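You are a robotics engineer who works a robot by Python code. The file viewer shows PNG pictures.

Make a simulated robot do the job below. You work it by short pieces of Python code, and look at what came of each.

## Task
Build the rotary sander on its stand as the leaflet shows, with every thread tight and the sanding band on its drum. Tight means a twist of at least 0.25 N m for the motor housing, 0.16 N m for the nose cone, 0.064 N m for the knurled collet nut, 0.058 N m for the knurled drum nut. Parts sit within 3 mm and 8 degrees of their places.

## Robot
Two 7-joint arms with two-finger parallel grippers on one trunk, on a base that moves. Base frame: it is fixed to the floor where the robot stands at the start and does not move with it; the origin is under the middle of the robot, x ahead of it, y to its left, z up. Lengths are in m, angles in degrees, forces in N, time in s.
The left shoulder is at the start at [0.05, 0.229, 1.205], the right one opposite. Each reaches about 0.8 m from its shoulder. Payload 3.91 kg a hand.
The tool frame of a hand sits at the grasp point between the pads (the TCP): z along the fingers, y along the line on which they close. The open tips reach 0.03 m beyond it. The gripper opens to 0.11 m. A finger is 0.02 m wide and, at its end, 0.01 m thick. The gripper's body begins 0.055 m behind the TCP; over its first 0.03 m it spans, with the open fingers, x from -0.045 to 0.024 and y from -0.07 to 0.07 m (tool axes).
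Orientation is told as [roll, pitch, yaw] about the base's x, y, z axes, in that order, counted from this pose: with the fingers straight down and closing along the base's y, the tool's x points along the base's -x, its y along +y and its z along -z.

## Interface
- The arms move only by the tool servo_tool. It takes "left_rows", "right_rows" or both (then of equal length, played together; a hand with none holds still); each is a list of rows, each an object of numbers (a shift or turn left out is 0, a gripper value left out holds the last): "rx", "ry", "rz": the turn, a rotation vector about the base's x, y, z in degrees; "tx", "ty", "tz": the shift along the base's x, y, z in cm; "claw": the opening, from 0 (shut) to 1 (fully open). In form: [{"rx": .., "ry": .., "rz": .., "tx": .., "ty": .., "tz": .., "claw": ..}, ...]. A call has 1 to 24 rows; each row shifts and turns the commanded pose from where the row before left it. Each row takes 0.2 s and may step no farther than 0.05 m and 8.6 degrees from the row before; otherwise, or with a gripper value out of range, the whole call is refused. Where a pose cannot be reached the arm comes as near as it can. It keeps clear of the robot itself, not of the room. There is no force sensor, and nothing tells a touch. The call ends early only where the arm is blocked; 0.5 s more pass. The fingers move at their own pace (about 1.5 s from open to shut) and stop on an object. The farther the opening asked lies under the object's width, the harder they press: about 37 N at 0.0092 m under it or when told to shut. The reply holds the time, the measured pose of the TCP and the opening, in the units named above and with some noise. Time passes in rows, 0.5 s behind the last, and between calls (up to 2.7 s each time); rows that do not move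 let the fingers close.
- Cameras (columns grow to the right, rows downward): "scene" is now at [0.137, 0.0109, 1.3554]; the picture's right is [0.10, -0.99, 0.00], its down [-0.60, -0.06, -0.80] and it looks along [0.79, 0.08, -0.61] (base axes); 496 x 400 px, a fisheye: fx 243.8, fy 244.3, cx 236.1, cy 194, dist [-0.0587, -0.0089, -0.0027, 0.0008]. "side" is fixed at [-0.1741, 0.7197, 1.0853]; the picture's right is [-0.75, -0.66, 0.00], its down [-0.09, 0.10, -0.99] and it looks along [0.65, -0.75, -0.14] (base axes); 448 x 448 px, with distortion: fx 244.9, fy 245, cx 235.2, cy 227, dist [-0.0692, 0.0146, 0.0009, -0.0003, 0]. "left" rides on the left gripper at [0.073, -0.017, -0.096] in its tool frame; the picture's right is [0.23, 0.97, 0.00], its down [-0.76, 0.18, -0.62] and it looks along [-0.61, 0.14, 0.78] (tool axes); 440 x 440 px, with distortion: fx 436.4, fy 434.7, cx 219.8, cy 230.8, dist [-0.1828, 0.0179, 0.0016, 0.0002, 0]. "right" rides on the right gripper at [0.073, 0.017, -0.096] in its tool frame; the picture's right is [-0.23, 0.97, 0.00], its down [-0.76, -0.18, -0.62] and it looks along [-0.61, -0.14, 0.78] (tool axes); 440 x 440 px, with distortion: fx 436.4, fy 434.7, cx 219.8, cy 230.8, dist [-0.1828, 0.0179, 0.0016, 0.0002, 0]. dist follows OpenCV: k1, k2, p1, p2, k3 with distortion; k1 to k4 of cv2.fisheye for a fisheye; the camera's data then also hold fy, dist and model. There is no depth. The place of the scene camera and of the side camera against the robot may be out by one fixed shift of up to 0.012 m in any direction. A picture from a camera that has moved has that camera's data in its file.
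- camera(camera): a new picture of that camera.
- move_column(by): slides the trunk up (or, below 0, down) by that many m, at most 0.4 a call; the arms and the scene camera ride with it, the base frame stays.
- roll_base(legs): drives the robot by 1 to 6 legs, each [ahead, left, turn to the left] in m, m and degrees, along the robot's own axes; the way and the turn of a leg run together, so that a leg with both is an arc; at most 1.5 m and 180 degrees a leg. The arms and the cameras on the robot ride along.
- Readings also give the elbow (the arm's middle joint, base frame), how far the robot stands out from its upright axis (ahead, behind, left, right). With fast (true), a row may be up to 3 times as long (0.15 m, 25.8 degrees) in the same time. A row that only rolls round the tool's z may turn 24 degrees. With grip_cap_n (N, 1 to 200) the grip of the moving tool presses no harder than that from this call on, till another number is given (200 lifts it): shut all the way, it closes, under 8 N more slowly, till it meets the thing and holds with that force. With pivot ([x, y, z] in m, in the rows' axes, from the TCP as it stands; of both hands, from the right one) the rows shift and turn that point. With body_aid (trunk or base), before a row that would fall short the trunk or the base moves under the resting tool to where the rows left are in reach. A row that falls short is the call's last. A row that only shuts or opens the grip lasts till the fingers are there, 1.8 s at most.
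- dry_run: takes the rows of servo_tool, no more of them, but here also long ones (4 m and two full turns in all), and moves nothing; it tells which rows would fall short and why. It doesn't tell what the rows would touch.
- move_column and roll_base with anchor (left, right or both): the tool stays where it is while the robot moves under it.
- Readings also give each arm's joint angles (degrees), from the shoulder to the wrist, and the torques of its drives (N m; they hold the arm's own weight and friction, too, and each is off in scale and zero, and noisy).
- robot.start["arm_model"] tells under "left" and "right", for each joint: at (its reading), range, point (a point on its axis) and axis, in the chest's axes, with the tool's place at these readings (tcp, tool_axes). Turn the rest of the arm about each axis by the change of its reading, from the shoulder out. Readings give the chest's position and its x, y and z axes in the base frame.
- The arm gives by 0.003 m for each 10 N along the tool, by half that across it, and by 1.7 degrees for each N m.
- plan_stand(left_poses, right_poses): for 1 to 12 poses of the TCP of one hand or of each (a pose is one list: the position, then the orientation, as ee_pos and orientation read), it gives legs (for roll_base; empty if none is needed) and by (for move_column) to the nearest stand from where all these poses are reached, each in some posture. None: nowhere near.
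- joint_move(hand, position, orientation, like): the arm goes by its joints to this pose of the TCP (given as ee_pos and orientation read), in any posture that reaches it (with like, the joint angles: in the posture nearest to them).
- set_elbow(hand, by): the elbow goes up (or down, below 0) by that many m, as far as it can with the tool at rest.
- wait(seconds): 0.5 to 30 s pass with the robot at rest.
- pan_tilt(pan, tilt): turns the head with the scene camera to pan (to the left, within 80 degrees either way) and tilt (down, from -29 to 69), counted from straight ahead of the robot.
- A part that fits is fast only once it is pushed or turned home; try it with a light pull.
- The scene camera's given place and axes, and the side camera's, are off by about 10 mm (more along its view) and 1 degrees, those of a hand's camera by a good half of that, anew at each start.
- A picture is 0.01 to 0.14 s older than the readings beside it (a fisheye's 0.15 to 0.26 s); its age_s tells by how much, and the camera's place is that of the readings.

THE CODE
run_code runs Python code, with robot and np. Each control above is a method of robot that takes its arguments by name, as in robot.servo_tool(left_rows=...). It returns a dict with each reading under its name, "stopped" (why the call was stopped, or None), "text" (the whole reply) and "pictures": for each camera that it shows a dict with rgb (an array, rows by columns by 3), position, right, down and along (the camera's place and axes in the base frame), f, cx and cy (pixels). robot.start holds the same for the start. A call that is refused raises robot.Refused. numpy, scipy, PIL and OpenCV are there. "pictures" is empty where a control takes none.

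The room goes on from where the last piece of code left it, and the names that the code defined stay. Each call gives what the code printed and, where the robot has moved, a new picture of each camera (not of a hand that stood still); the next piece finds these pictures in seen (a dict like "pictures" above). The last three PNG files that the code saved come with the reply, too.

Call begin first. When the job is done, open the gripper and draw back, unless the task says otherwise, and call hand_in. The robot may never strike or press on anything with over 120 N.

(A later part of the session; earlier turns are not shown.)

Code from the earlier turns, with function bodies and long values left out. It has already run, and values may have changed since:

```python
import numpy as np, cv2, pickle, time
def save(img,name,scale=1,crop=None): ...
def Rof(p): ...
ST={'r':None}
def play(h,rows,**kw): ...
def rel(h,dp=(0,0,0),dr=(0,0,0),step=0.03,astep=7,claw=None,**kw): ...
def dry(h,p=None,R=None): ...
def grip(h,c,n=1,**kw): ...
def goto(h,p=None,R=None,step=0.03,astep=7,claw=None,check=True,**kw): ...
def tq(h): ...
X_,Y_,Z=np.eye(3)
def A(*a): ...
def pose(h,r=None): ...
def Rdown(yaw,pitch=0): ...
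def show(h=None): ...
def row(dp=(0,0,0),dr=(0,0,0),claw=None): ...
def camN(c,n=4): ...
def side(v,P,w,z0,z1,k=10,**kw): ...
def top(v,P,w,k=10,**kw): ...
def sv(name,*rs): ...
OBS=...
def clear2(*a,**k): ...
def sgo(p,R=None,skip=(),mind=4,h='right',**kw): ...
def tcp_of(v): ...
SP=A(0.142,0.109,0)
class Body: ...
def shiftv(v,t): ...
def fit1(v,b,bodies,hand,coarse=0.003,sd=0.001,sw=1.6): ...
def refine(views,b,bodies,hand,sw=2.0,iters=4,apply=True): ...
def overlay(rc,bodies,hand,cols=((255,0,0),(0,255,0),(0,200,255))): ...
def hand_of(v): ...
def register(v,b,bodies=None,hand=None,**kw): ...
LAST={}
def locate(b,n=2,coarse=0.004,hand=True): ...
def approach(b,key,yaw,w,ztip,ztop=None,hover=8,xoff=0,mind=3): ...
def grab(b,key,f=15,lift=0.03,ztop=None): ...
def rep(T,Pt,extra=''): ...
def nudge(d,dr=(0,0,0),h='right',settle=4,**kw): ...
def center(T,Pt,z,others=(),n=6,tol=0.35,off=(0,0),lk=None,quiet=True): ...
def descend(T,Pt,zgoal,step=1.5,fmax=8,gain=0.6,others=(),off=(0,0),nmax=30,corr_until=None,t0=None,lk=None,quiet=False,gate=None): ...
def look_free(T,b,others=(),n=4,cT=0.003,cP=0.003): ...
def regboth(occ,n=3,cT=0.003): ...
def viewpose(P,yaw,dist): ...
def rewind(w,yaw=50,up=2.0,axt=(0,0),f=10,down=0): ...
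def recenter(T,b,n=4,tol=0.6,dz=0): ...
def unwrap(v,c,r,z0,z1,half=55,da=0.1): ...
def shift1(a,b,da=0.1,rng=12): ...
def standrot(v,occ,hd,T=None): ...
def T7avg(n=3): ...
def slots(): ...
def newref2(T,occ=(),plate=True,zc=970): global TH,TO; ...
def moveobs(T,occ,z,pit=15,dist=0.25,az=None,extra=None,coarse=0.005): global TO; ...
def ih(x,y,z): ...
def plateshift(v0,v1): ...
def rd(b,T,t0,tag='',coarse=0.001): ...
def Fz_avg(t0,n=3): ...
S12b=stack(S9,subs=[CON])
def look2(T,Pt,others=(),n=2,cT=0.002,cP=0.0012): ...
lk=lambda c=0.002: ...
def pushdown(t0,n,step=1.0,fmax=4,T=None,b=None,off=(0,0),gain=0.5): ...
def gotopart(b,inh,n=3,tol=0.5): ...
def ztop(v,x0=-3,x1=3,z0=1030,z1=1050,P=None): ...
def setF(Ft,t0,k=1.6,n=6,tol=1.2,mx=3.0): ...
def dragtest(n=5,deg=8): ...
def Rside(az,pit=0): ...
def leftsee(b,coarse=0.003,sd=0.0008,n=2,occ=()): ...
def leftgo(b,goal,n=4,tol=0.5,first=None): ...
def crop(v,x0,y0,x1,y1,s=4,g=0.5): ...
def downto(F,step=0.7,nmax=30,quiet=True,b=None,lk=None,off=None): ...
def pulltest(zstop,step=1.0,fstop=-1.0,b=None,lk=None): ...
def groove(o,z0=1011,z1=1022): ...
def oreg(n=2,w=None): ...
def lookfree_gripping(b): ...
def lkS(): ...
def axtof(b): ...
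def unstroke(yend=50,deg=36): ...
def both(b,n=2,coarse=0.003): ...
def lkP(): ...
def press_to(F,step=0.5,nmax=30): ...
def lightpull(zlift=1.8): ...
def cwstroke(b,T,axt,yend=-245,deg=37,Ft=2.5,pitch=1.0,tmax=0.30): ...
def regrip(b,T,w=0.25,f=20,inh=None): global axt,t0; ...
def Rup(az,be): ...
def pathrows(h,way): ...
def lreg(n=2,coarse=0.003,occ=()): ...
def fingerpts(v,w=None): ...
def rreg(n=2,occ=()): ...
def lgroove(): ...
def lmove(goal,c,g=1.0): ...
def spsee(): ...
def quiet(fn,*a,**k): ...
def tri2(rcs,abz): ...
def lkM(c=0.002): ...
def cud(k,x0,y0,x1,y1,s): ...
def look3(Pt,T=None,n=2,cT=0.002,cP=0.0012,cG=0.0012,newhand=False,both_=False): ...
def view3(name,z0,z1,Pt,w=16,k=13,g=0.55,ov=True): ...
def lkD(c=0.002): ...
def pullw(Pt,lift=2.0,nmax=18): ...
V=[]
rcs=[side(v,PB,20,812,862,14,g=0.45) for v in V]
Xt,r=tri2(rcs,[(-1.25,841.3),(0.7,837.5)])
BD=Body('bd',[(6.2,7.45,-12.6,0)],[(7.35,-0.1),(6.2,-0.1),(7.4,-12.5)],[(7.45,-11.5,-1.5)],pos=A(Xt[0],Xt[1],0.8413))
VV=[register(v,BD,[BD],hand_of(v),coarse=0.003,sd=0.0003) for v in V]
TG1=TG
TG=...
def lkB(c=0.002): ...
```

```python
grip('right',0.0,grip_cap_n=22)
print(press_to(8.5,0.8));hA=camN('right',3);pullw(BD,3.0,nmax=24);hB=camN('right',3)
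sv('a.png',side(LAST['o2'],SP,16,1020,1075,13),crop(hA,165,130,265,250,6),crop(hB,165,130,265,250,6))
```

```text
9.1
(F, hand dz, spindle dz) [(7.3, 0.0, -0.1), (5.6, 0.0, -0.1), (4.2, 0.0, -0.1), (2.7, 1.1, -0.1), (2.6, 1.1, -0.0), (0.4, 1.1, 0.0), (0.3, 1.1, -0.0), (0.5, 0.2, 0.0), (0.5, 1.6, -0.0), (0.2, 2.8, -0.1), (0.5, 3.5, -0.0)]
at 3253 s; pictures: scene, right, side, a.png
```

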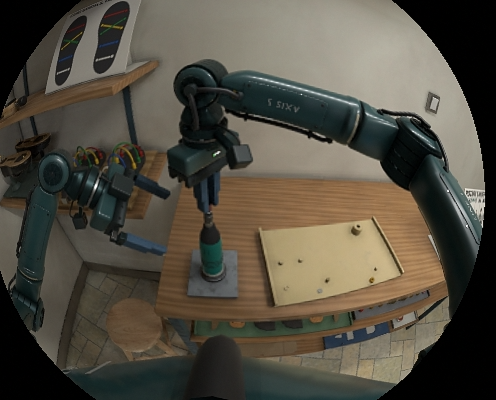

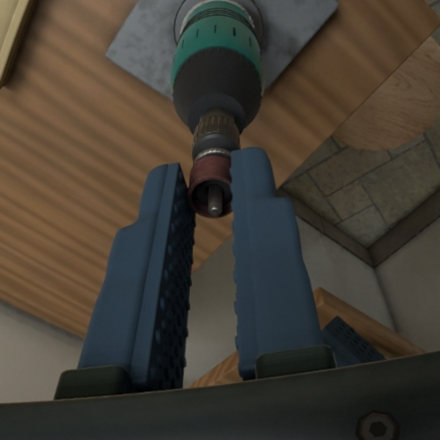

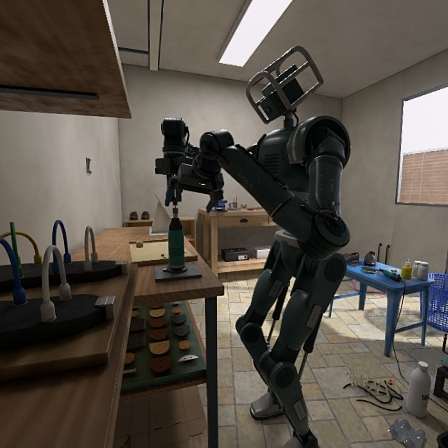

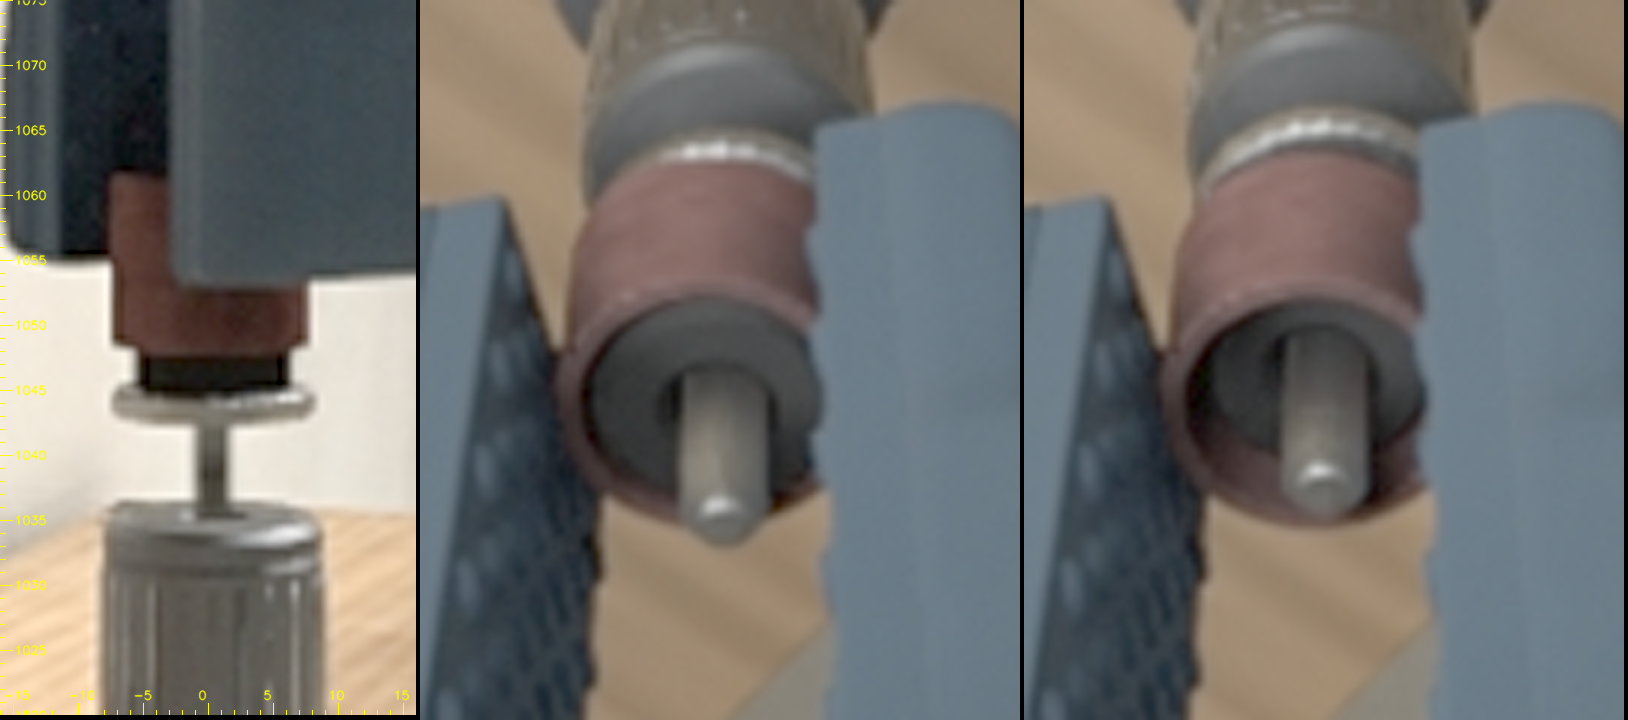

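```python
print(press_to(2.5,0.8));nudge(Z*0.0008)
grip('right',0.27);rel('right',Z*0.025,step=0.005)
BDS=Body('bds',BD.segs,BD.circs[:3],BD.sils,pos=TG.pos+Z*1.0575)
look_free(S12b,BDS,others=[TG1]);print((BDS.pos-SP)*1000)
sv('b.png',overlay(side(LAST['o'],SP,16,1025,1075,14),[BDS],LAST['hd']),overlay(side(LAST['h'],SP,16,1025,1075,14),[BDS],LAST['hd']))
rel('right',Z*0.02,step=0.01,claw=0.6)
goto('right',A(0.29,0.10,1.12),Rdown(10),step=0.025)
goto('right',A(0.39,0.05,0.98),Rdown(0),step=0.025)
PW=A(0.4037,0.0492,0.830);V=[]
for yaw in (10,-90):
    p,R=viewpose(PW,yaw,0.165);print(dry('right',p,R)[:100],clear2(p,R,0.066,[]))
    sgo(p+Z*0.03,R,step=0.025);sgo(p,R,step=0.015);V.append(camN('right',4))
rcs=[top(v,PW,14,22,g=0.7) for v in V];sv('a.png',*rcs)
```

```text
4.2
d=(+0.34,-1.00) z=1057.63 res=0.39 q=[0.44, 0.5] reg=0.86,0.98 sl=(0.0,0.0,0.0) 
[   0.3425   -0.9994 1057.6345]
every row is in reach (27.1, 'mandrel')
every row is in reach (29.0, 'mandrel')
at 3275 s; pictures: scene, right, side, b.png, a.png
```

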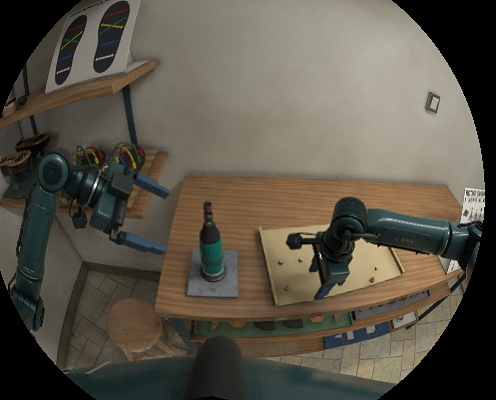

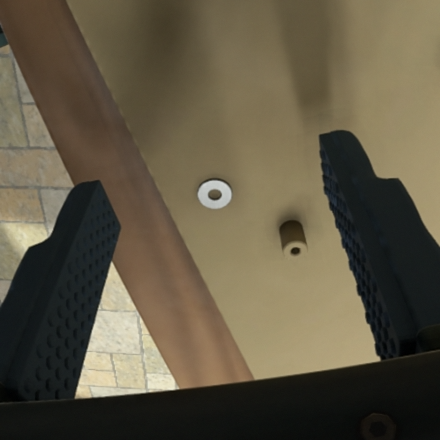

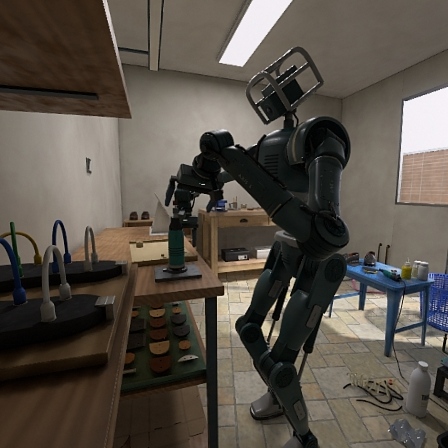

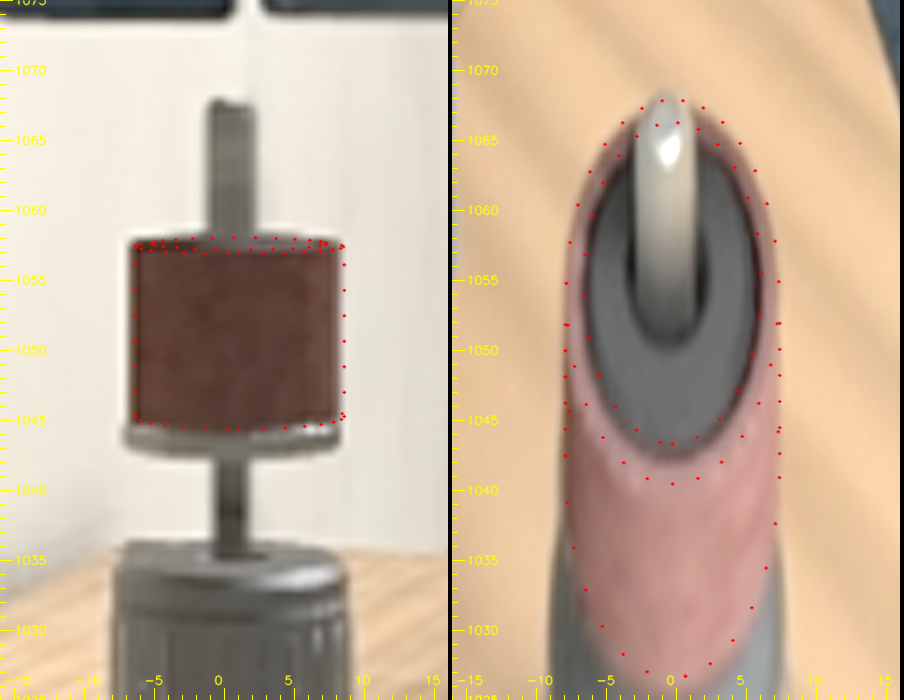

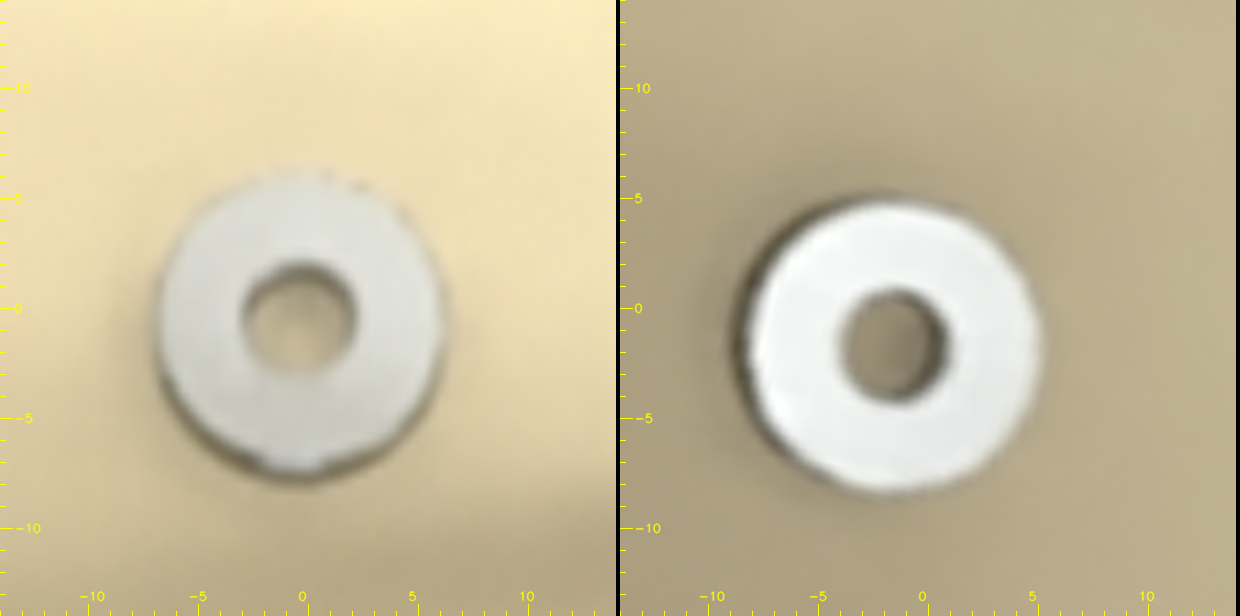

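```python
WS=Body('ws',[(2.3,6.6,-1.4,0)],[(6.5,0),(2.6,0),(6.6,-1.4)],[],pos=A(0.4028,0.048,0.8301))
VV=[register(v,WS,[WS],hand_of(v),coarse=0.002,sd=0.0003) for v in V];print([v['reg'] for v in VV])
refine(VV,WS,[WS],None,sw=1.3)
for yaw in (10,-20,-50,-80): print(yaw,clear2(A(0.4028,0.048,0.859),Rdown(yaw),0.021,['washer']))
WS.circs=np.array([(6.55,0),(2.55,0)])
rel('right',Z*0.01)
h=approach(WS,'washer',-50,21,832.5,hover=12)
show('right');sv('a.png',overlay(top(h,WS.pos,16,20),[WS],hand_of(h)))
```

```text
[(array([0.49, 0.38, 0.22]), 0.31, 0.49), (array([-0.6 , -0.58, -0.26]), 0.22, 0.71)]
ws circs [[6.44, 0.02], [2.58, 0.11], [6.59, -1.66]] sils [] q [np.float64(0.72), np.float64(0.85), np.float64(0.64)]
10 (7.8, 'mandrel')
-20 (17.1, 'mandrel')
-50 (19.4, 'mandrel')
-80 (11.5, 'mandrel')
hover [  1.5   1.2 -38.3] 0.78
low [-0.5  0.6 -3.1] 0.59
low [-0.6  0.  -0.7] 0.74
low [ 0.3 -0.1 -0. ] 0.77
right [403.8  49.1 861.6] [ -0.1   0.  -50.3] w 0.021 q [  69   54  -95  113 -110   76  -68] el [ 0.64 -0.1   1.13]
at 3279 s; pictures: scene, right, side, a.png
```

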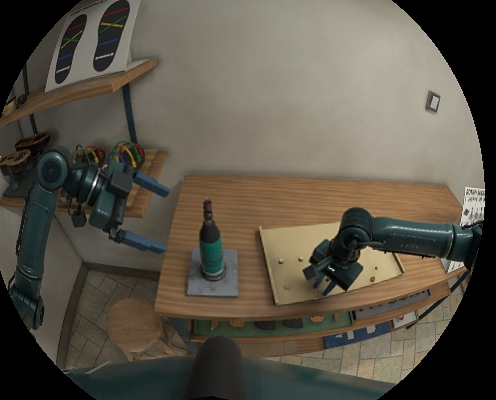

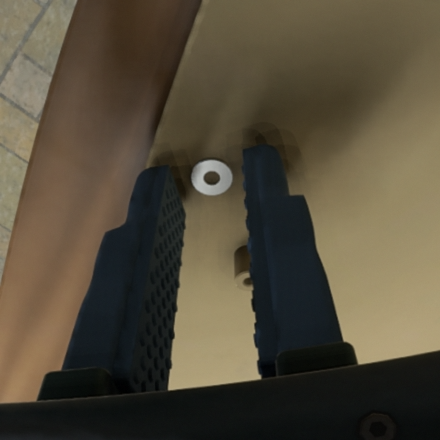

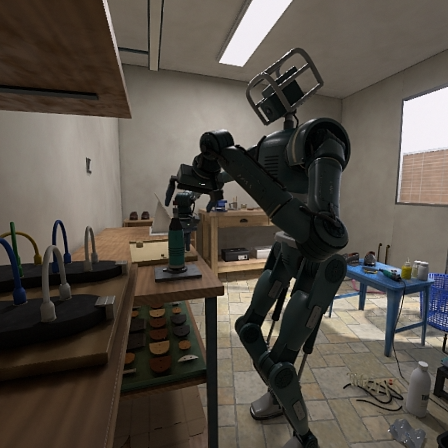

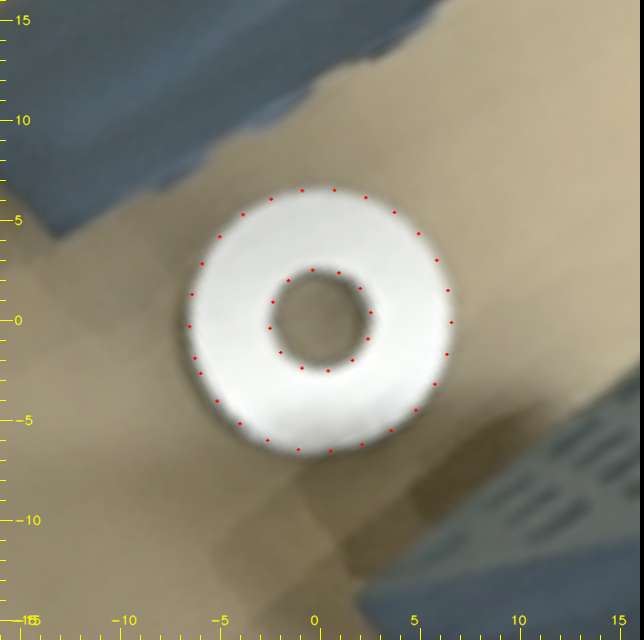

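```python
t0=tq('right')
for i in range(14):
    nudge(-Z*0.0005);f=Fz_avg(t0,2);print(np.round(f,1),pose('right')[0])
    if f[2]>0.9: break
h=locate(WS,coarse=0.0015);p,R=tcp_of(h);print('in tool',R.T@(WS.pos-p)*1000)
grip('right',0.0,grip_cap_n=7);play('right',[row()]*3);print(ST['r']['right_gripper_width'],Fz_avg(t0,2))
hA=camN('right',3)
for i in range(4): nudge(Z*0.0012)
hB=camN('right',3);print(ST['r']['right_gripper_width'],Fz_avg(t0,2),pose('right')[0])
save(np.hstack([crop(hA,165,130,265,230,7,0.6),crop(hB,165,130,265,230,7,0.6)]),'a.png')
```

```text
[ 1.1 -0.6  0.1] [0.4042 0.0491 0.8616]
[ 0.9 -0.1 -0.4] [0.4041 0.0492 0.8623]
[ 0.7 -0.6 -0.3] [0.4033 0.0489 0.8616]
[ 1.  -0.4 -0.3] [0.403  0.0504 0.8609]
[ 0.8  0.  -0.5] [0.4042 0.0493 0.8612]
[ 0.8 -0.1 -0.3] [0.4039 0.0494 0.8594]
[ 0.7 -0.5 -0.2] [0.404  0.0494 0.8594]
[ 0.7 -0.3 -0.1] [0.404  0.0494 0.8594]
[ 1.  -0.2 -0.2] [0.4028 0.049  0.859 ]
[ 0.9 -0.4 -0.1] [0.4029 0.0491 0.859 ]
[ 1.  -0.4  0. ] [0.4029 0.0491 0.859 ]
[ 0.8 -0.5 -0.3] [0.4033 0.0489 0.8578]
[ 1.  -0.7  2.2] [0.4033 0.0489 0.8578]
in tool [ 0.1102  0.073  27.5883]
0.0124 [ 1.3706 -0.7484  2.5587]
0.0124 [ 1.3008 -0.4523 -0.1583] [0.4039 0.0487 0.8621]
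at 3309 s; pictures: scene, right, side, a.png
```

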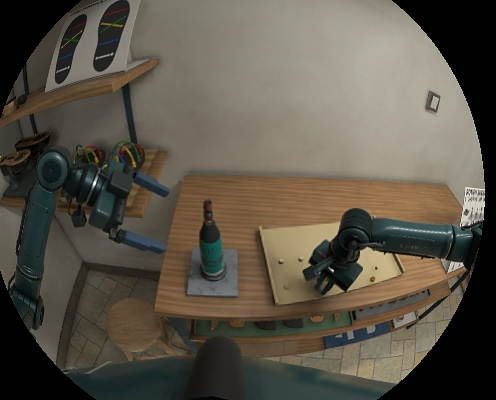

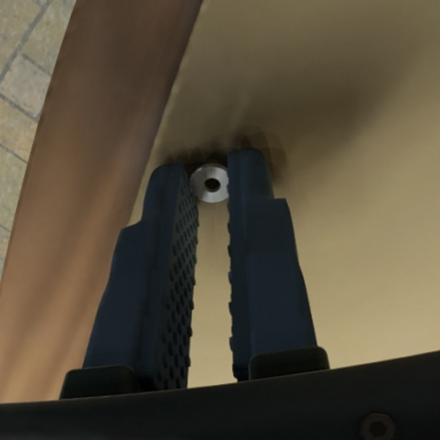

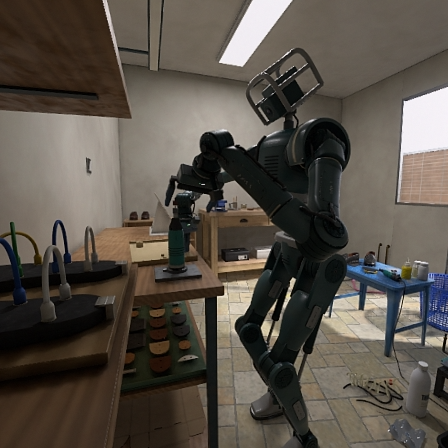

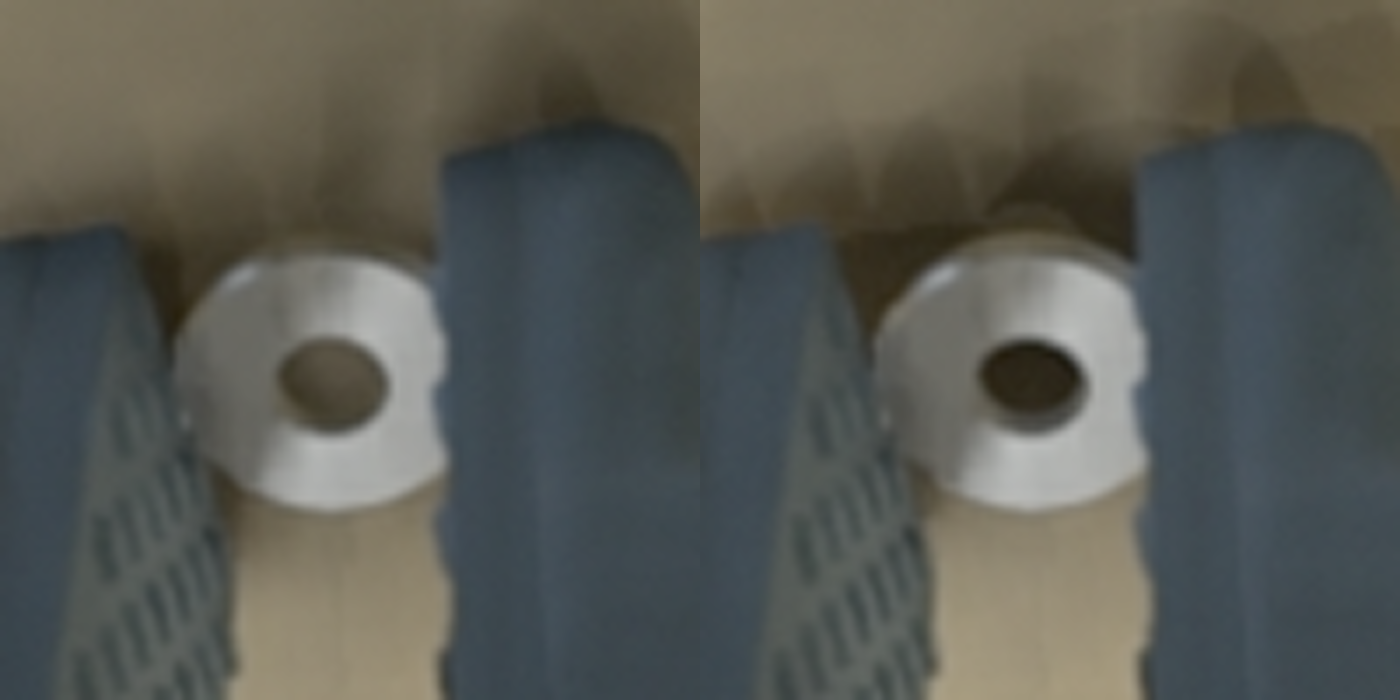

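```python
WS.circs=np.array([(6.5,0),(2.58,0),(6.6,-1.5)]);WS.segs=[(2.3,6.6,-1.5,0)]
p,R=tcp_of(hB);WS.pos=p+R@A(0,0,0.0285)
t,rms,q,H=fit1(hB,WS,[WS],hand_of(hB),coarse=0.002,sd=0.0003);X=WS.pos+t;d=X-hB['position'];X=X+d*(0.0285-R[:,2]@(X-p))/(R[:,2]@d)
WS.inhand=Rof(hB).T@(X-hB['position']);print(R.T@(X-p)*1000,q);OBS.pop('washer',None)
rel('right',Z*0.03,step=0.006);rel('right',Z*0.08,step=0.015)
goto('right',A(0.33,0.07,1.07),Rdown(-10),step=0.015,astep=5)
goto('right',A(0.24,0.10,1.135),Rdown(30),step=0.015,astep=5)
goto('right',A(0.1415,0.110,1.125),Rdown(50),step=0.012,astep=5)
goto('right',A(0.1415,0.110,1.107),Rdown(50),step=0.005)
TG2=TG
TG=Body('tg3',TG1.segs+[(0,7.45,1045.1,1057.6)],[(8.47,1018.44),(7.64,1034.9),(7.7,1043.5),(7.44,1057.4),(1.4,1068.0)],[(8.55,1019.2,1032),(1.35,1036,1042.5),(1.75,1058.5,1067.3)],pos=SP+A(0.0001,-0.0006,0))
look3(WS,n=4,cT=0.004,cP=0.0015);rep(TG,WS,str(LAST['sh']));print(ST['r']['right_gripper_width'])
view3('a.png',1040,1090,WS,k=16,w=18)
```

```text
[-0.3733 -0.1232 28.5   ] 0.5215029957561134
d=(+2.98,-1.28) z=1080.71 res=0.49 q=[0.69, 0, 0.64, 0.32] reg=0.82,0.97 sl=(0.1,0.1,0.8) [[-0.05  0.11 -0.19]
 [-0.31  0.02  0.12]]
0.0124
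at 3320 s; pictures: scene, right, side, a.png
```

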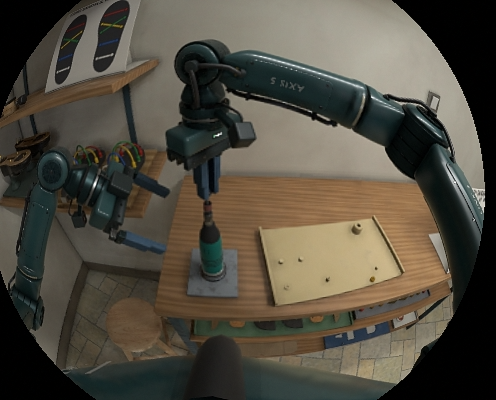

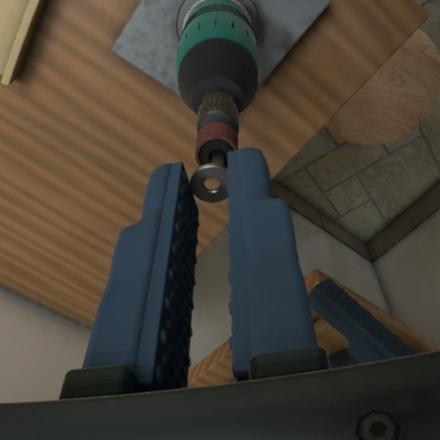

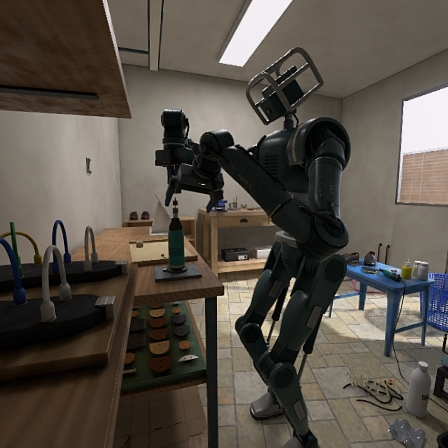

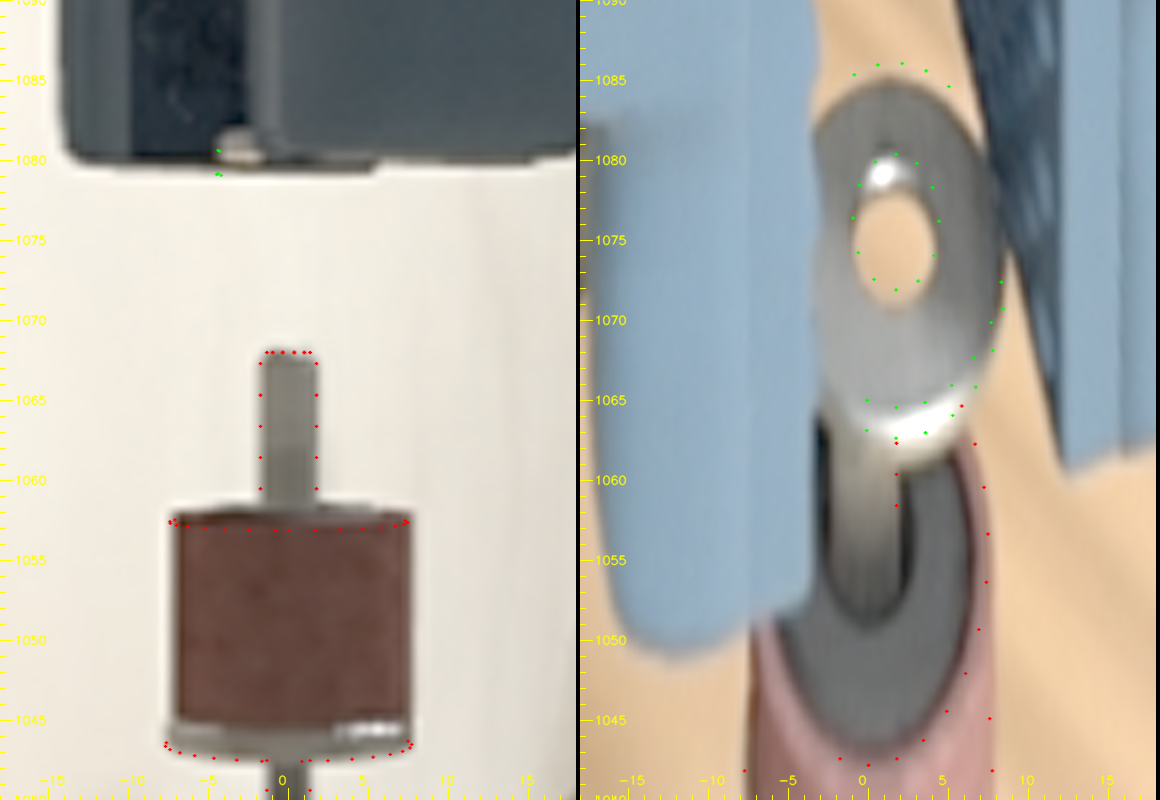

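```python
def regTG(Pt,n=2,cT=0.002):
    o,h=regboth([Pt,TG],n=n,cT=cT);bodies=[S12b,TG,Pt];hd=LAST['hd']
    t1,rms,q1,H=fit1(o,TG,bodies,hd,coarse=0.0012,sd=0.0002);o=shiftv(o,-t1)
    t2,rms,q2,H=fit1(h,TG,bodies,hd,coarse=0.0012,sd=0.0002);h=shiftv(h,-t2)
    LAST.update(o=o,h=h,hd=hand_of(h),bodies=bodies,sh=np.round(np.array([t1,t2])*1000,2));Pt.pos=h['position']+Rof(h)@Pt.inhand
    return o,h
def wpatch(o,a,z,m=0.0,k=10):
    rc=side(o,TG.pos,25,z-3.5-m,z+3.5+m,k,grid=0,auto=False);x0=int(round((a-9.5-m+25)*k));return rc.raw[:,x0:x0+int((9+2*m)*k)].astype(np.float32)**1
o,h=regTG(WS,4);WT=np.sqrt(np.clip(wpatch(o,2.2,1081.7),0,None))
def look4(c=0.002,n=2):
    o,h=regTG(WS,n,c);rc=side(o,TG.pos,2,1080,1081,2,grid=0);a,z=rc.ab(WS.pos)[0];a=round(a,1);z=round(z,1)
    im=np.sqrt(np.clip(wpatch(o,a,z,2.0),0,None));S=cv2.matchTemplate(im,WT,cv2.TM_CCOEFF_NORMED);_,mx,_,(x,y)=cv2.minMaxLoc(S);a+=x/10-2;z-=y/10-2
    X=rc.O+(a*rc.ex+z*rc.ey)/1000;b=X-o['position'];b/=np.linalg.norm(b);aa=WS.pos-h['position'];aa/=np.linalg.norm(aa)
    Ma=np.eye(3)-np.outer(aa,aa)+0.01*np.outer(aa,aa);Mb=np.eye(3)-np.outer(b,b);D=np.linalg.solve(Ma+Mb,Mb@(X-WS.pos));WS.pos=WS.pos+D;WS.slip=D*1000;WS.q=round(mx,2);WS.res=round(float(np.linalg.norm(Mb@(X-WS.pos)))*1000,2)
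look4();rep(TG,WS)
center(TG,WS,1072.0,tol=0.35,lk=look4)
view3('a.png',1045,1085,WS,k=20,w=14)
```

```text
d=(+3.29,-1.77) z=1081.58 res=0.44 q=1.0 reg=0.82,0.97 sl=(0.3,-0.3,1.5) 
d=(-0.35,+0.30) z=1071.53 res=0.49 q=0.9 reg=0.86,0.97 sl=(0.4,-0.4,1.7) centred in 5
at 3327 s; pictures: scene, right, side, a.png
```

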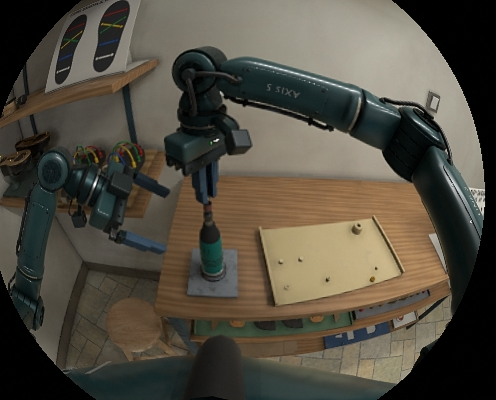

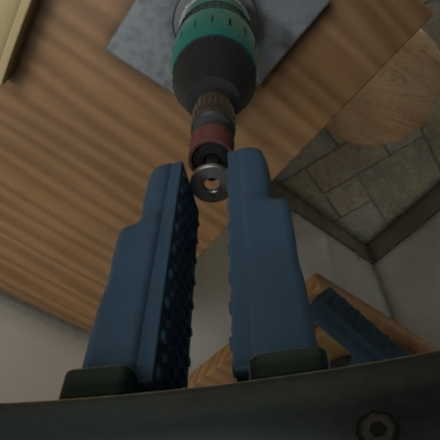

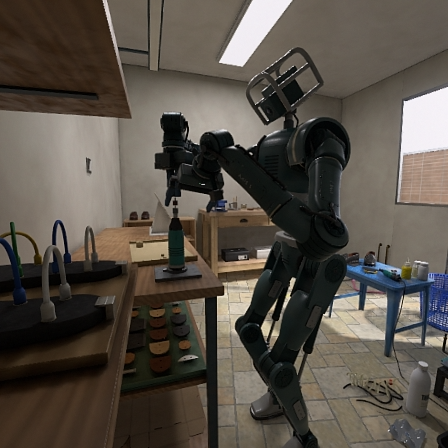

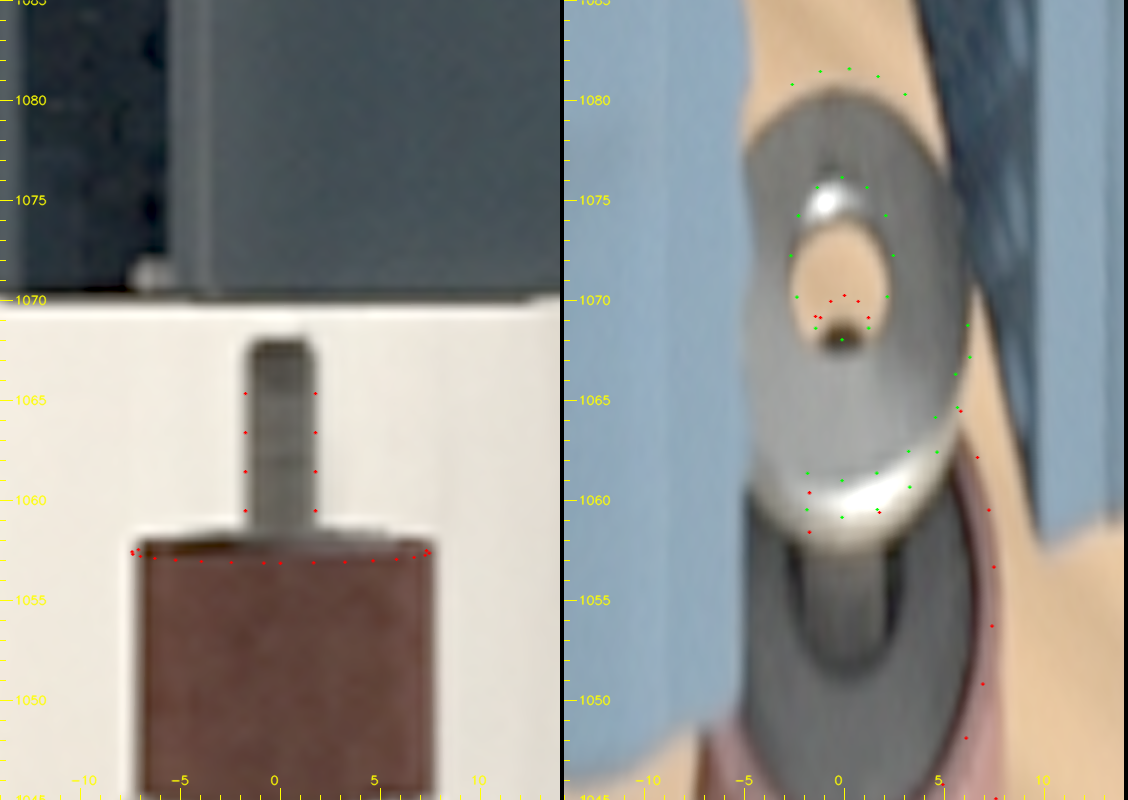

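```python
why=descend(TG,WS,1057,step=0.9,fmax=1.2,gain=0.4,lk=look4,gate=(1069.2,1071.3,0.55),nmax=32,corr_until=1066.5);t0=LAST['t0']
print(LAST['sh'],ST['r']['right_gripper_width']);view3('a.png',1040,1080,WS,k=20,w=14,ov=False)
```

```text
d=(-0.48,+0.37) z=1071.24 res=0.49 q=0.82 reg=0.87,0.97 sl=(0.4,-0.3,1.7) F=[-0. -0. -0.] lag=0.6
d=(-0.45,+0.38) z=1071.24 res=0.49 q=0.82 reg=0.86,0.97 sl=(0.4,-0.4,1.7) F=[ 0.1 -0.3 -0.1] lag=0.5
d=(-0.43,+0.42) z=1071.15 res=0.46 q=0.79 reg=0.87,0.97 sl=(0.4,-0.4,1.7) F=[ 0.3 -0.  -0.1] lag=0.4
d=(-0.60,-0.35) z=1069.71 res=0.56 q=0.69 reg=0.87,0.97 sl=(0.4,-0.2,1.7) F=[ 0.3 -0.2 -0. ] lag=0.0
d=(-0.38,-0.73) z=1071.44 res=0.48 q=0.88 reg=0.86,0.97 sl=(0.4,-0.4,1.7) F=[ 0.6 -0.1 -0. ] lag=1.7
d=(-0.44,+0.41) z=1069.05 res=0.46 q=0.81 reg=0.85,0.97 sl=(0.4,-0.4,1.7) F=[-0.9 -0.1 -0.2] lag=0.1
d=(+0.65,+0.45) z=1069.21 res=0.52 q=0.86 reg=0.82,0.97 sl=(0.4,-0.3,1.7) F=[ 1.1 -0.3 -0.2] lag=1.1
d=(+0.52,+0.44) z=1069.12 res=0.5 q=0.82 reg=0.84,0.97 sl=(0.4,-0.3,1.7) F=[0.  0.  0.1] lag=0.9
d=(+0.41,-0.35) z=1068.41 res=0.53 q=0.91 reg=0.86,0.97 sl=(0.4,-0.3,1.7) F=[-0.3  0.6 -0.1] lag=1.0
d=(+0.38,-0.36) z=1067.51 res=0.53 q=0.93 reg=0.86,0.97 sl=(0.4,-0.3,1.7) F=[-0.1 -0.1 -0.1] lag=0.9
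d=(+0.33,-0.13) z=1066.13 res=0.49 q=0.85 reg=0.87,0.97 sl=(0.4,-0.4,1.7) F=[-0.4 -0.1  0.2] lag=0.3
d=(-0.50,-0.15) z=1065.49 res=0.6 q=0.93 reg=0.85,0.97 sl=(0.4,-0.2,1.7) F=[-0.4 -0.  -0.3] lag=0.6
d=(-0.46,-0.11) z=1065.41 res=0.56 q=0.91 reg=0.88,0.97 sl=(0.4,-0.3,1.7) F=[0.1 0.5 0.1] lag=1.3
d=(-0.37,+0.71) z=1063.54 res=0.5 q=0.84 reg=0.86,0.97 sl=(0.4,-0.3,1.7) F=[ 0.7 -0.1 -0.3] lag=0.2
d=(-0.18,+0.74) z=1063.62 res=0.52 q=0.91 reg=0.86,0.97 sl=(0.4,-0.3,1.7) F=[ 1.2 -0.  -0.5] lag=1.2
d=(-0.14,+0.64) z=1062.41 res=0.53 q=0.87 reg=0.88,0.97 sl=(0.4,-0.3,1.7) F=[ 0.2 -0.1 -0.1] lag=0.8
d=(+0.27,+0.69) z=1061.06 res=0.6 q=0.74 reg=0.85,0.97 sl=(0.3,-0.2,1.6) F=[ 1.5 -0.4 -0.5] lag=0.2
d=(-0.21,+0.25) z=1060.54 res=0.7 q=0.68 reg=0.89,0.98 sl=(0.3,-0.1,1.6) F=[ 1.4 -0.9 -1.7] lag=0.6
d=(-0.61,+0.61) z=1059.73 res=0.76 q=0.61 reg=0.89,0.97 sl=(0.3,-0.0,1.6) F=[-0.6  0.2 -0.1] lag=0.6
d=(-0.46,+0.18) z=1060.25 res=0.71 q=0.7 reg=0.91,0.97 sl=(0.3,-0.1,1.6) F=[ 0.9 -0.5  1.9] lag=2.0
contact
[[ 0.12 -0.51 -0.23]
 [-0.18 -0.66 -0.17]] 0.0124
at 3349 s; pictures: scene, right, side, a.png
```

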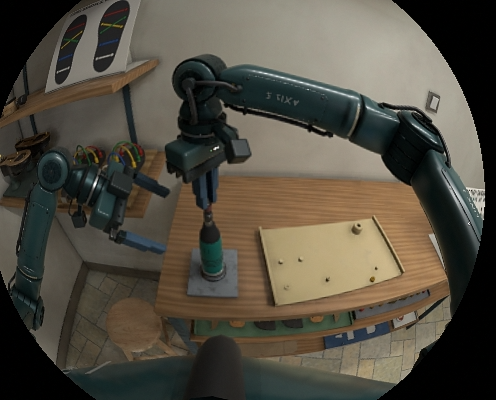

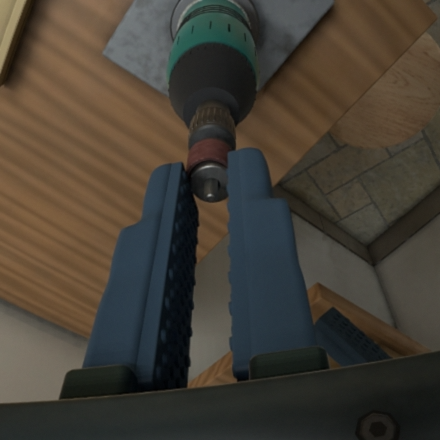

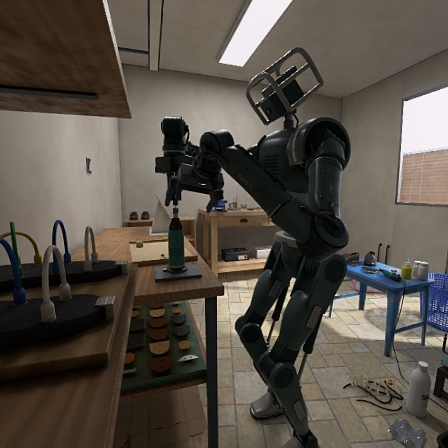

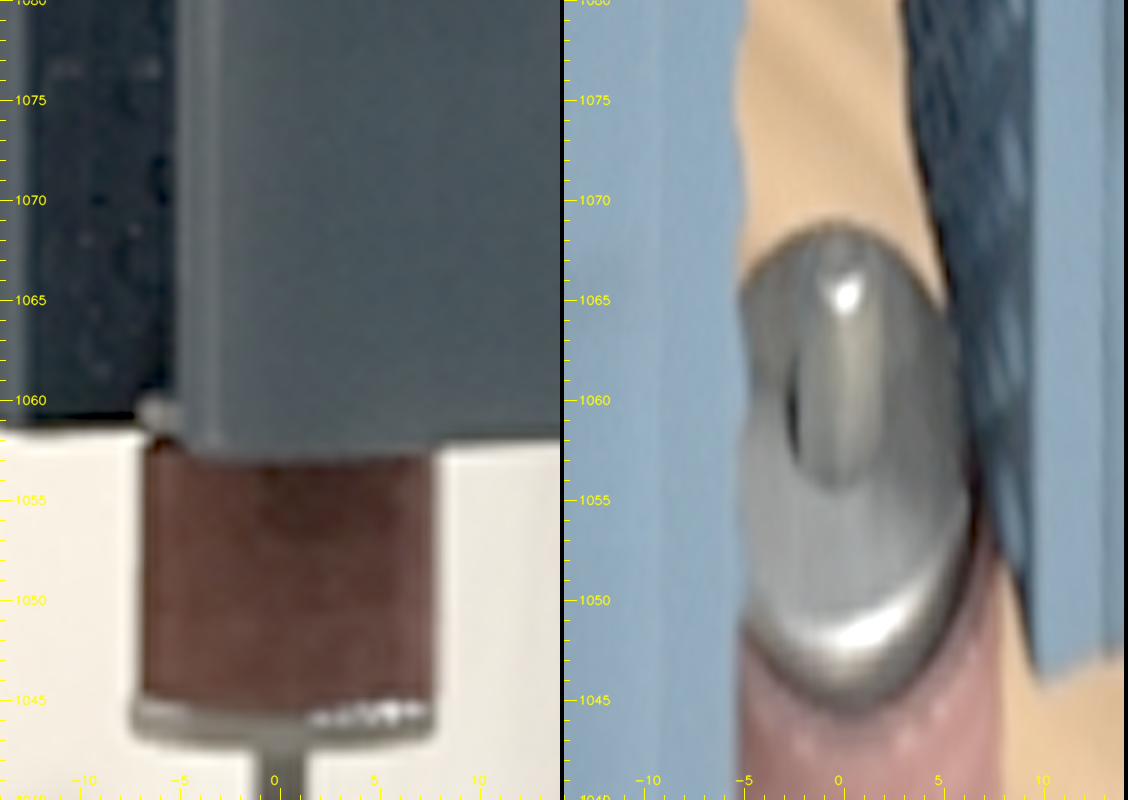

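```python
nudge(Z*0.0008)
grip('right',0.19);rel('right',Z*0.005,step=0.003)
grip('right',0.07);print(ST['r']['right_gripper_width'])
o,h=regTG(WS,2);print((WS.pos-TG.pos)*1000)
e=(TG.pos-WS.pos)*[1,1,0];nudge(e-Z*0.001);t0=tq('right')
print(press_to(5.5,0.7),pose('right')[0])
rel('right',Z*0.004,step=0.002);grip('right',0.25);rel('right',Z*0.02,step=0.005)
o,h=regTG(WS,4);print(LAST['sh']);view3('a.png',1030,1075,WS,k=18,w=14,ov=False)
```

```text
0.0083
[  -0.9008    0.4667 1062.7692]
5.5 [0.1417 0.1106 1.0891]
[[-0.05  0.11 -0.18]
 [-0.27 -0.22  0.03]]
at 3365 s; pictures: scene, right, side, a.png
```

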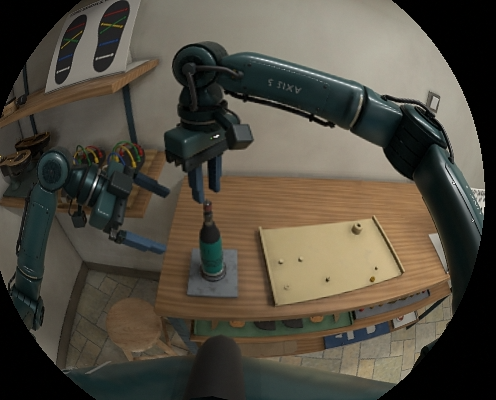

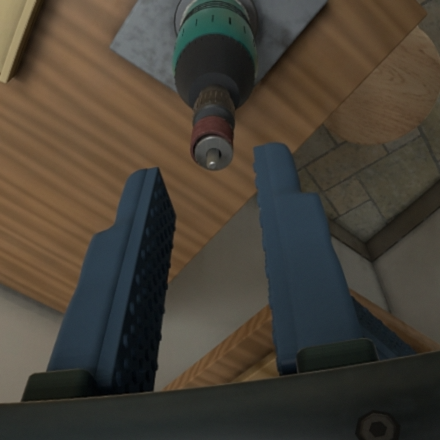

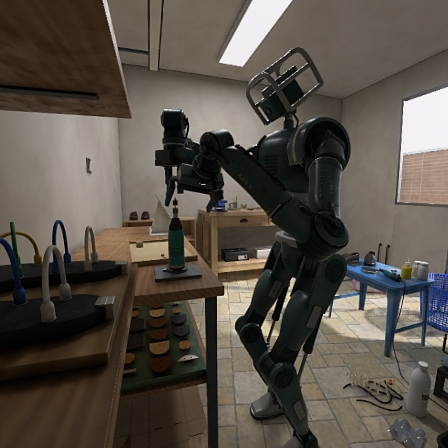

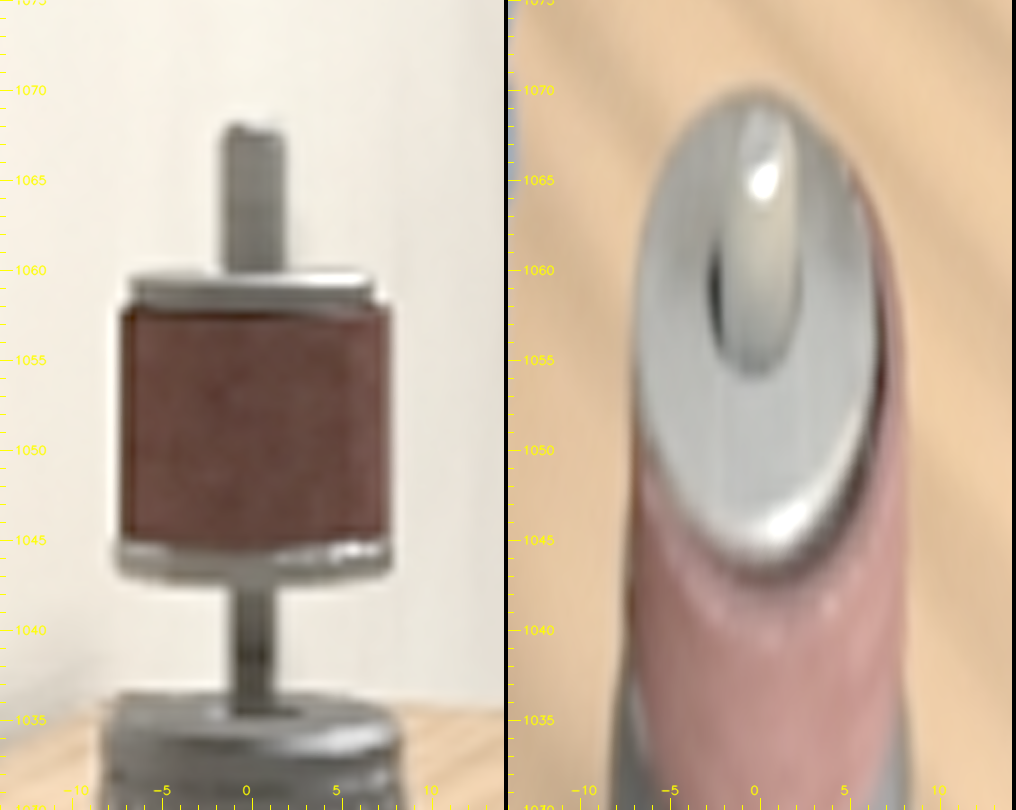

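```python
rel('right',Z*0.02,step=0.01,claw=0.6)
goto('right',A(0.29,0.10,1.12),Rdown(10),step=0.025)
goto('right',A(0.50,0.06,0.99),Rdown(-20),step=0.025)
PN=A(0.565,0.0575,0.835);V=[]
for yaw in (-20,-115):
    p,R=viewpose(PN,yaw,0.175);print(dry('right',p,R)[:100],clear2(p,R,0.066,[]))
    sgo(p+Z*0.03,R,step=0.025);sgo(p,R,step=0.015);V.append(camN('right',4))
rcs=[side(v,PN,18,812,858,16,g=0.55) for v in V];sv('a.png',*rcs)
save(cud((2,2),165,135,230,180,12),'b.png')
```

```text
every row is in reach (38.3, 'dnut')
every row is in reach (35.9, 'peg3')
at 3377 s; pictures: scene, right, side, a.png, b.png
```

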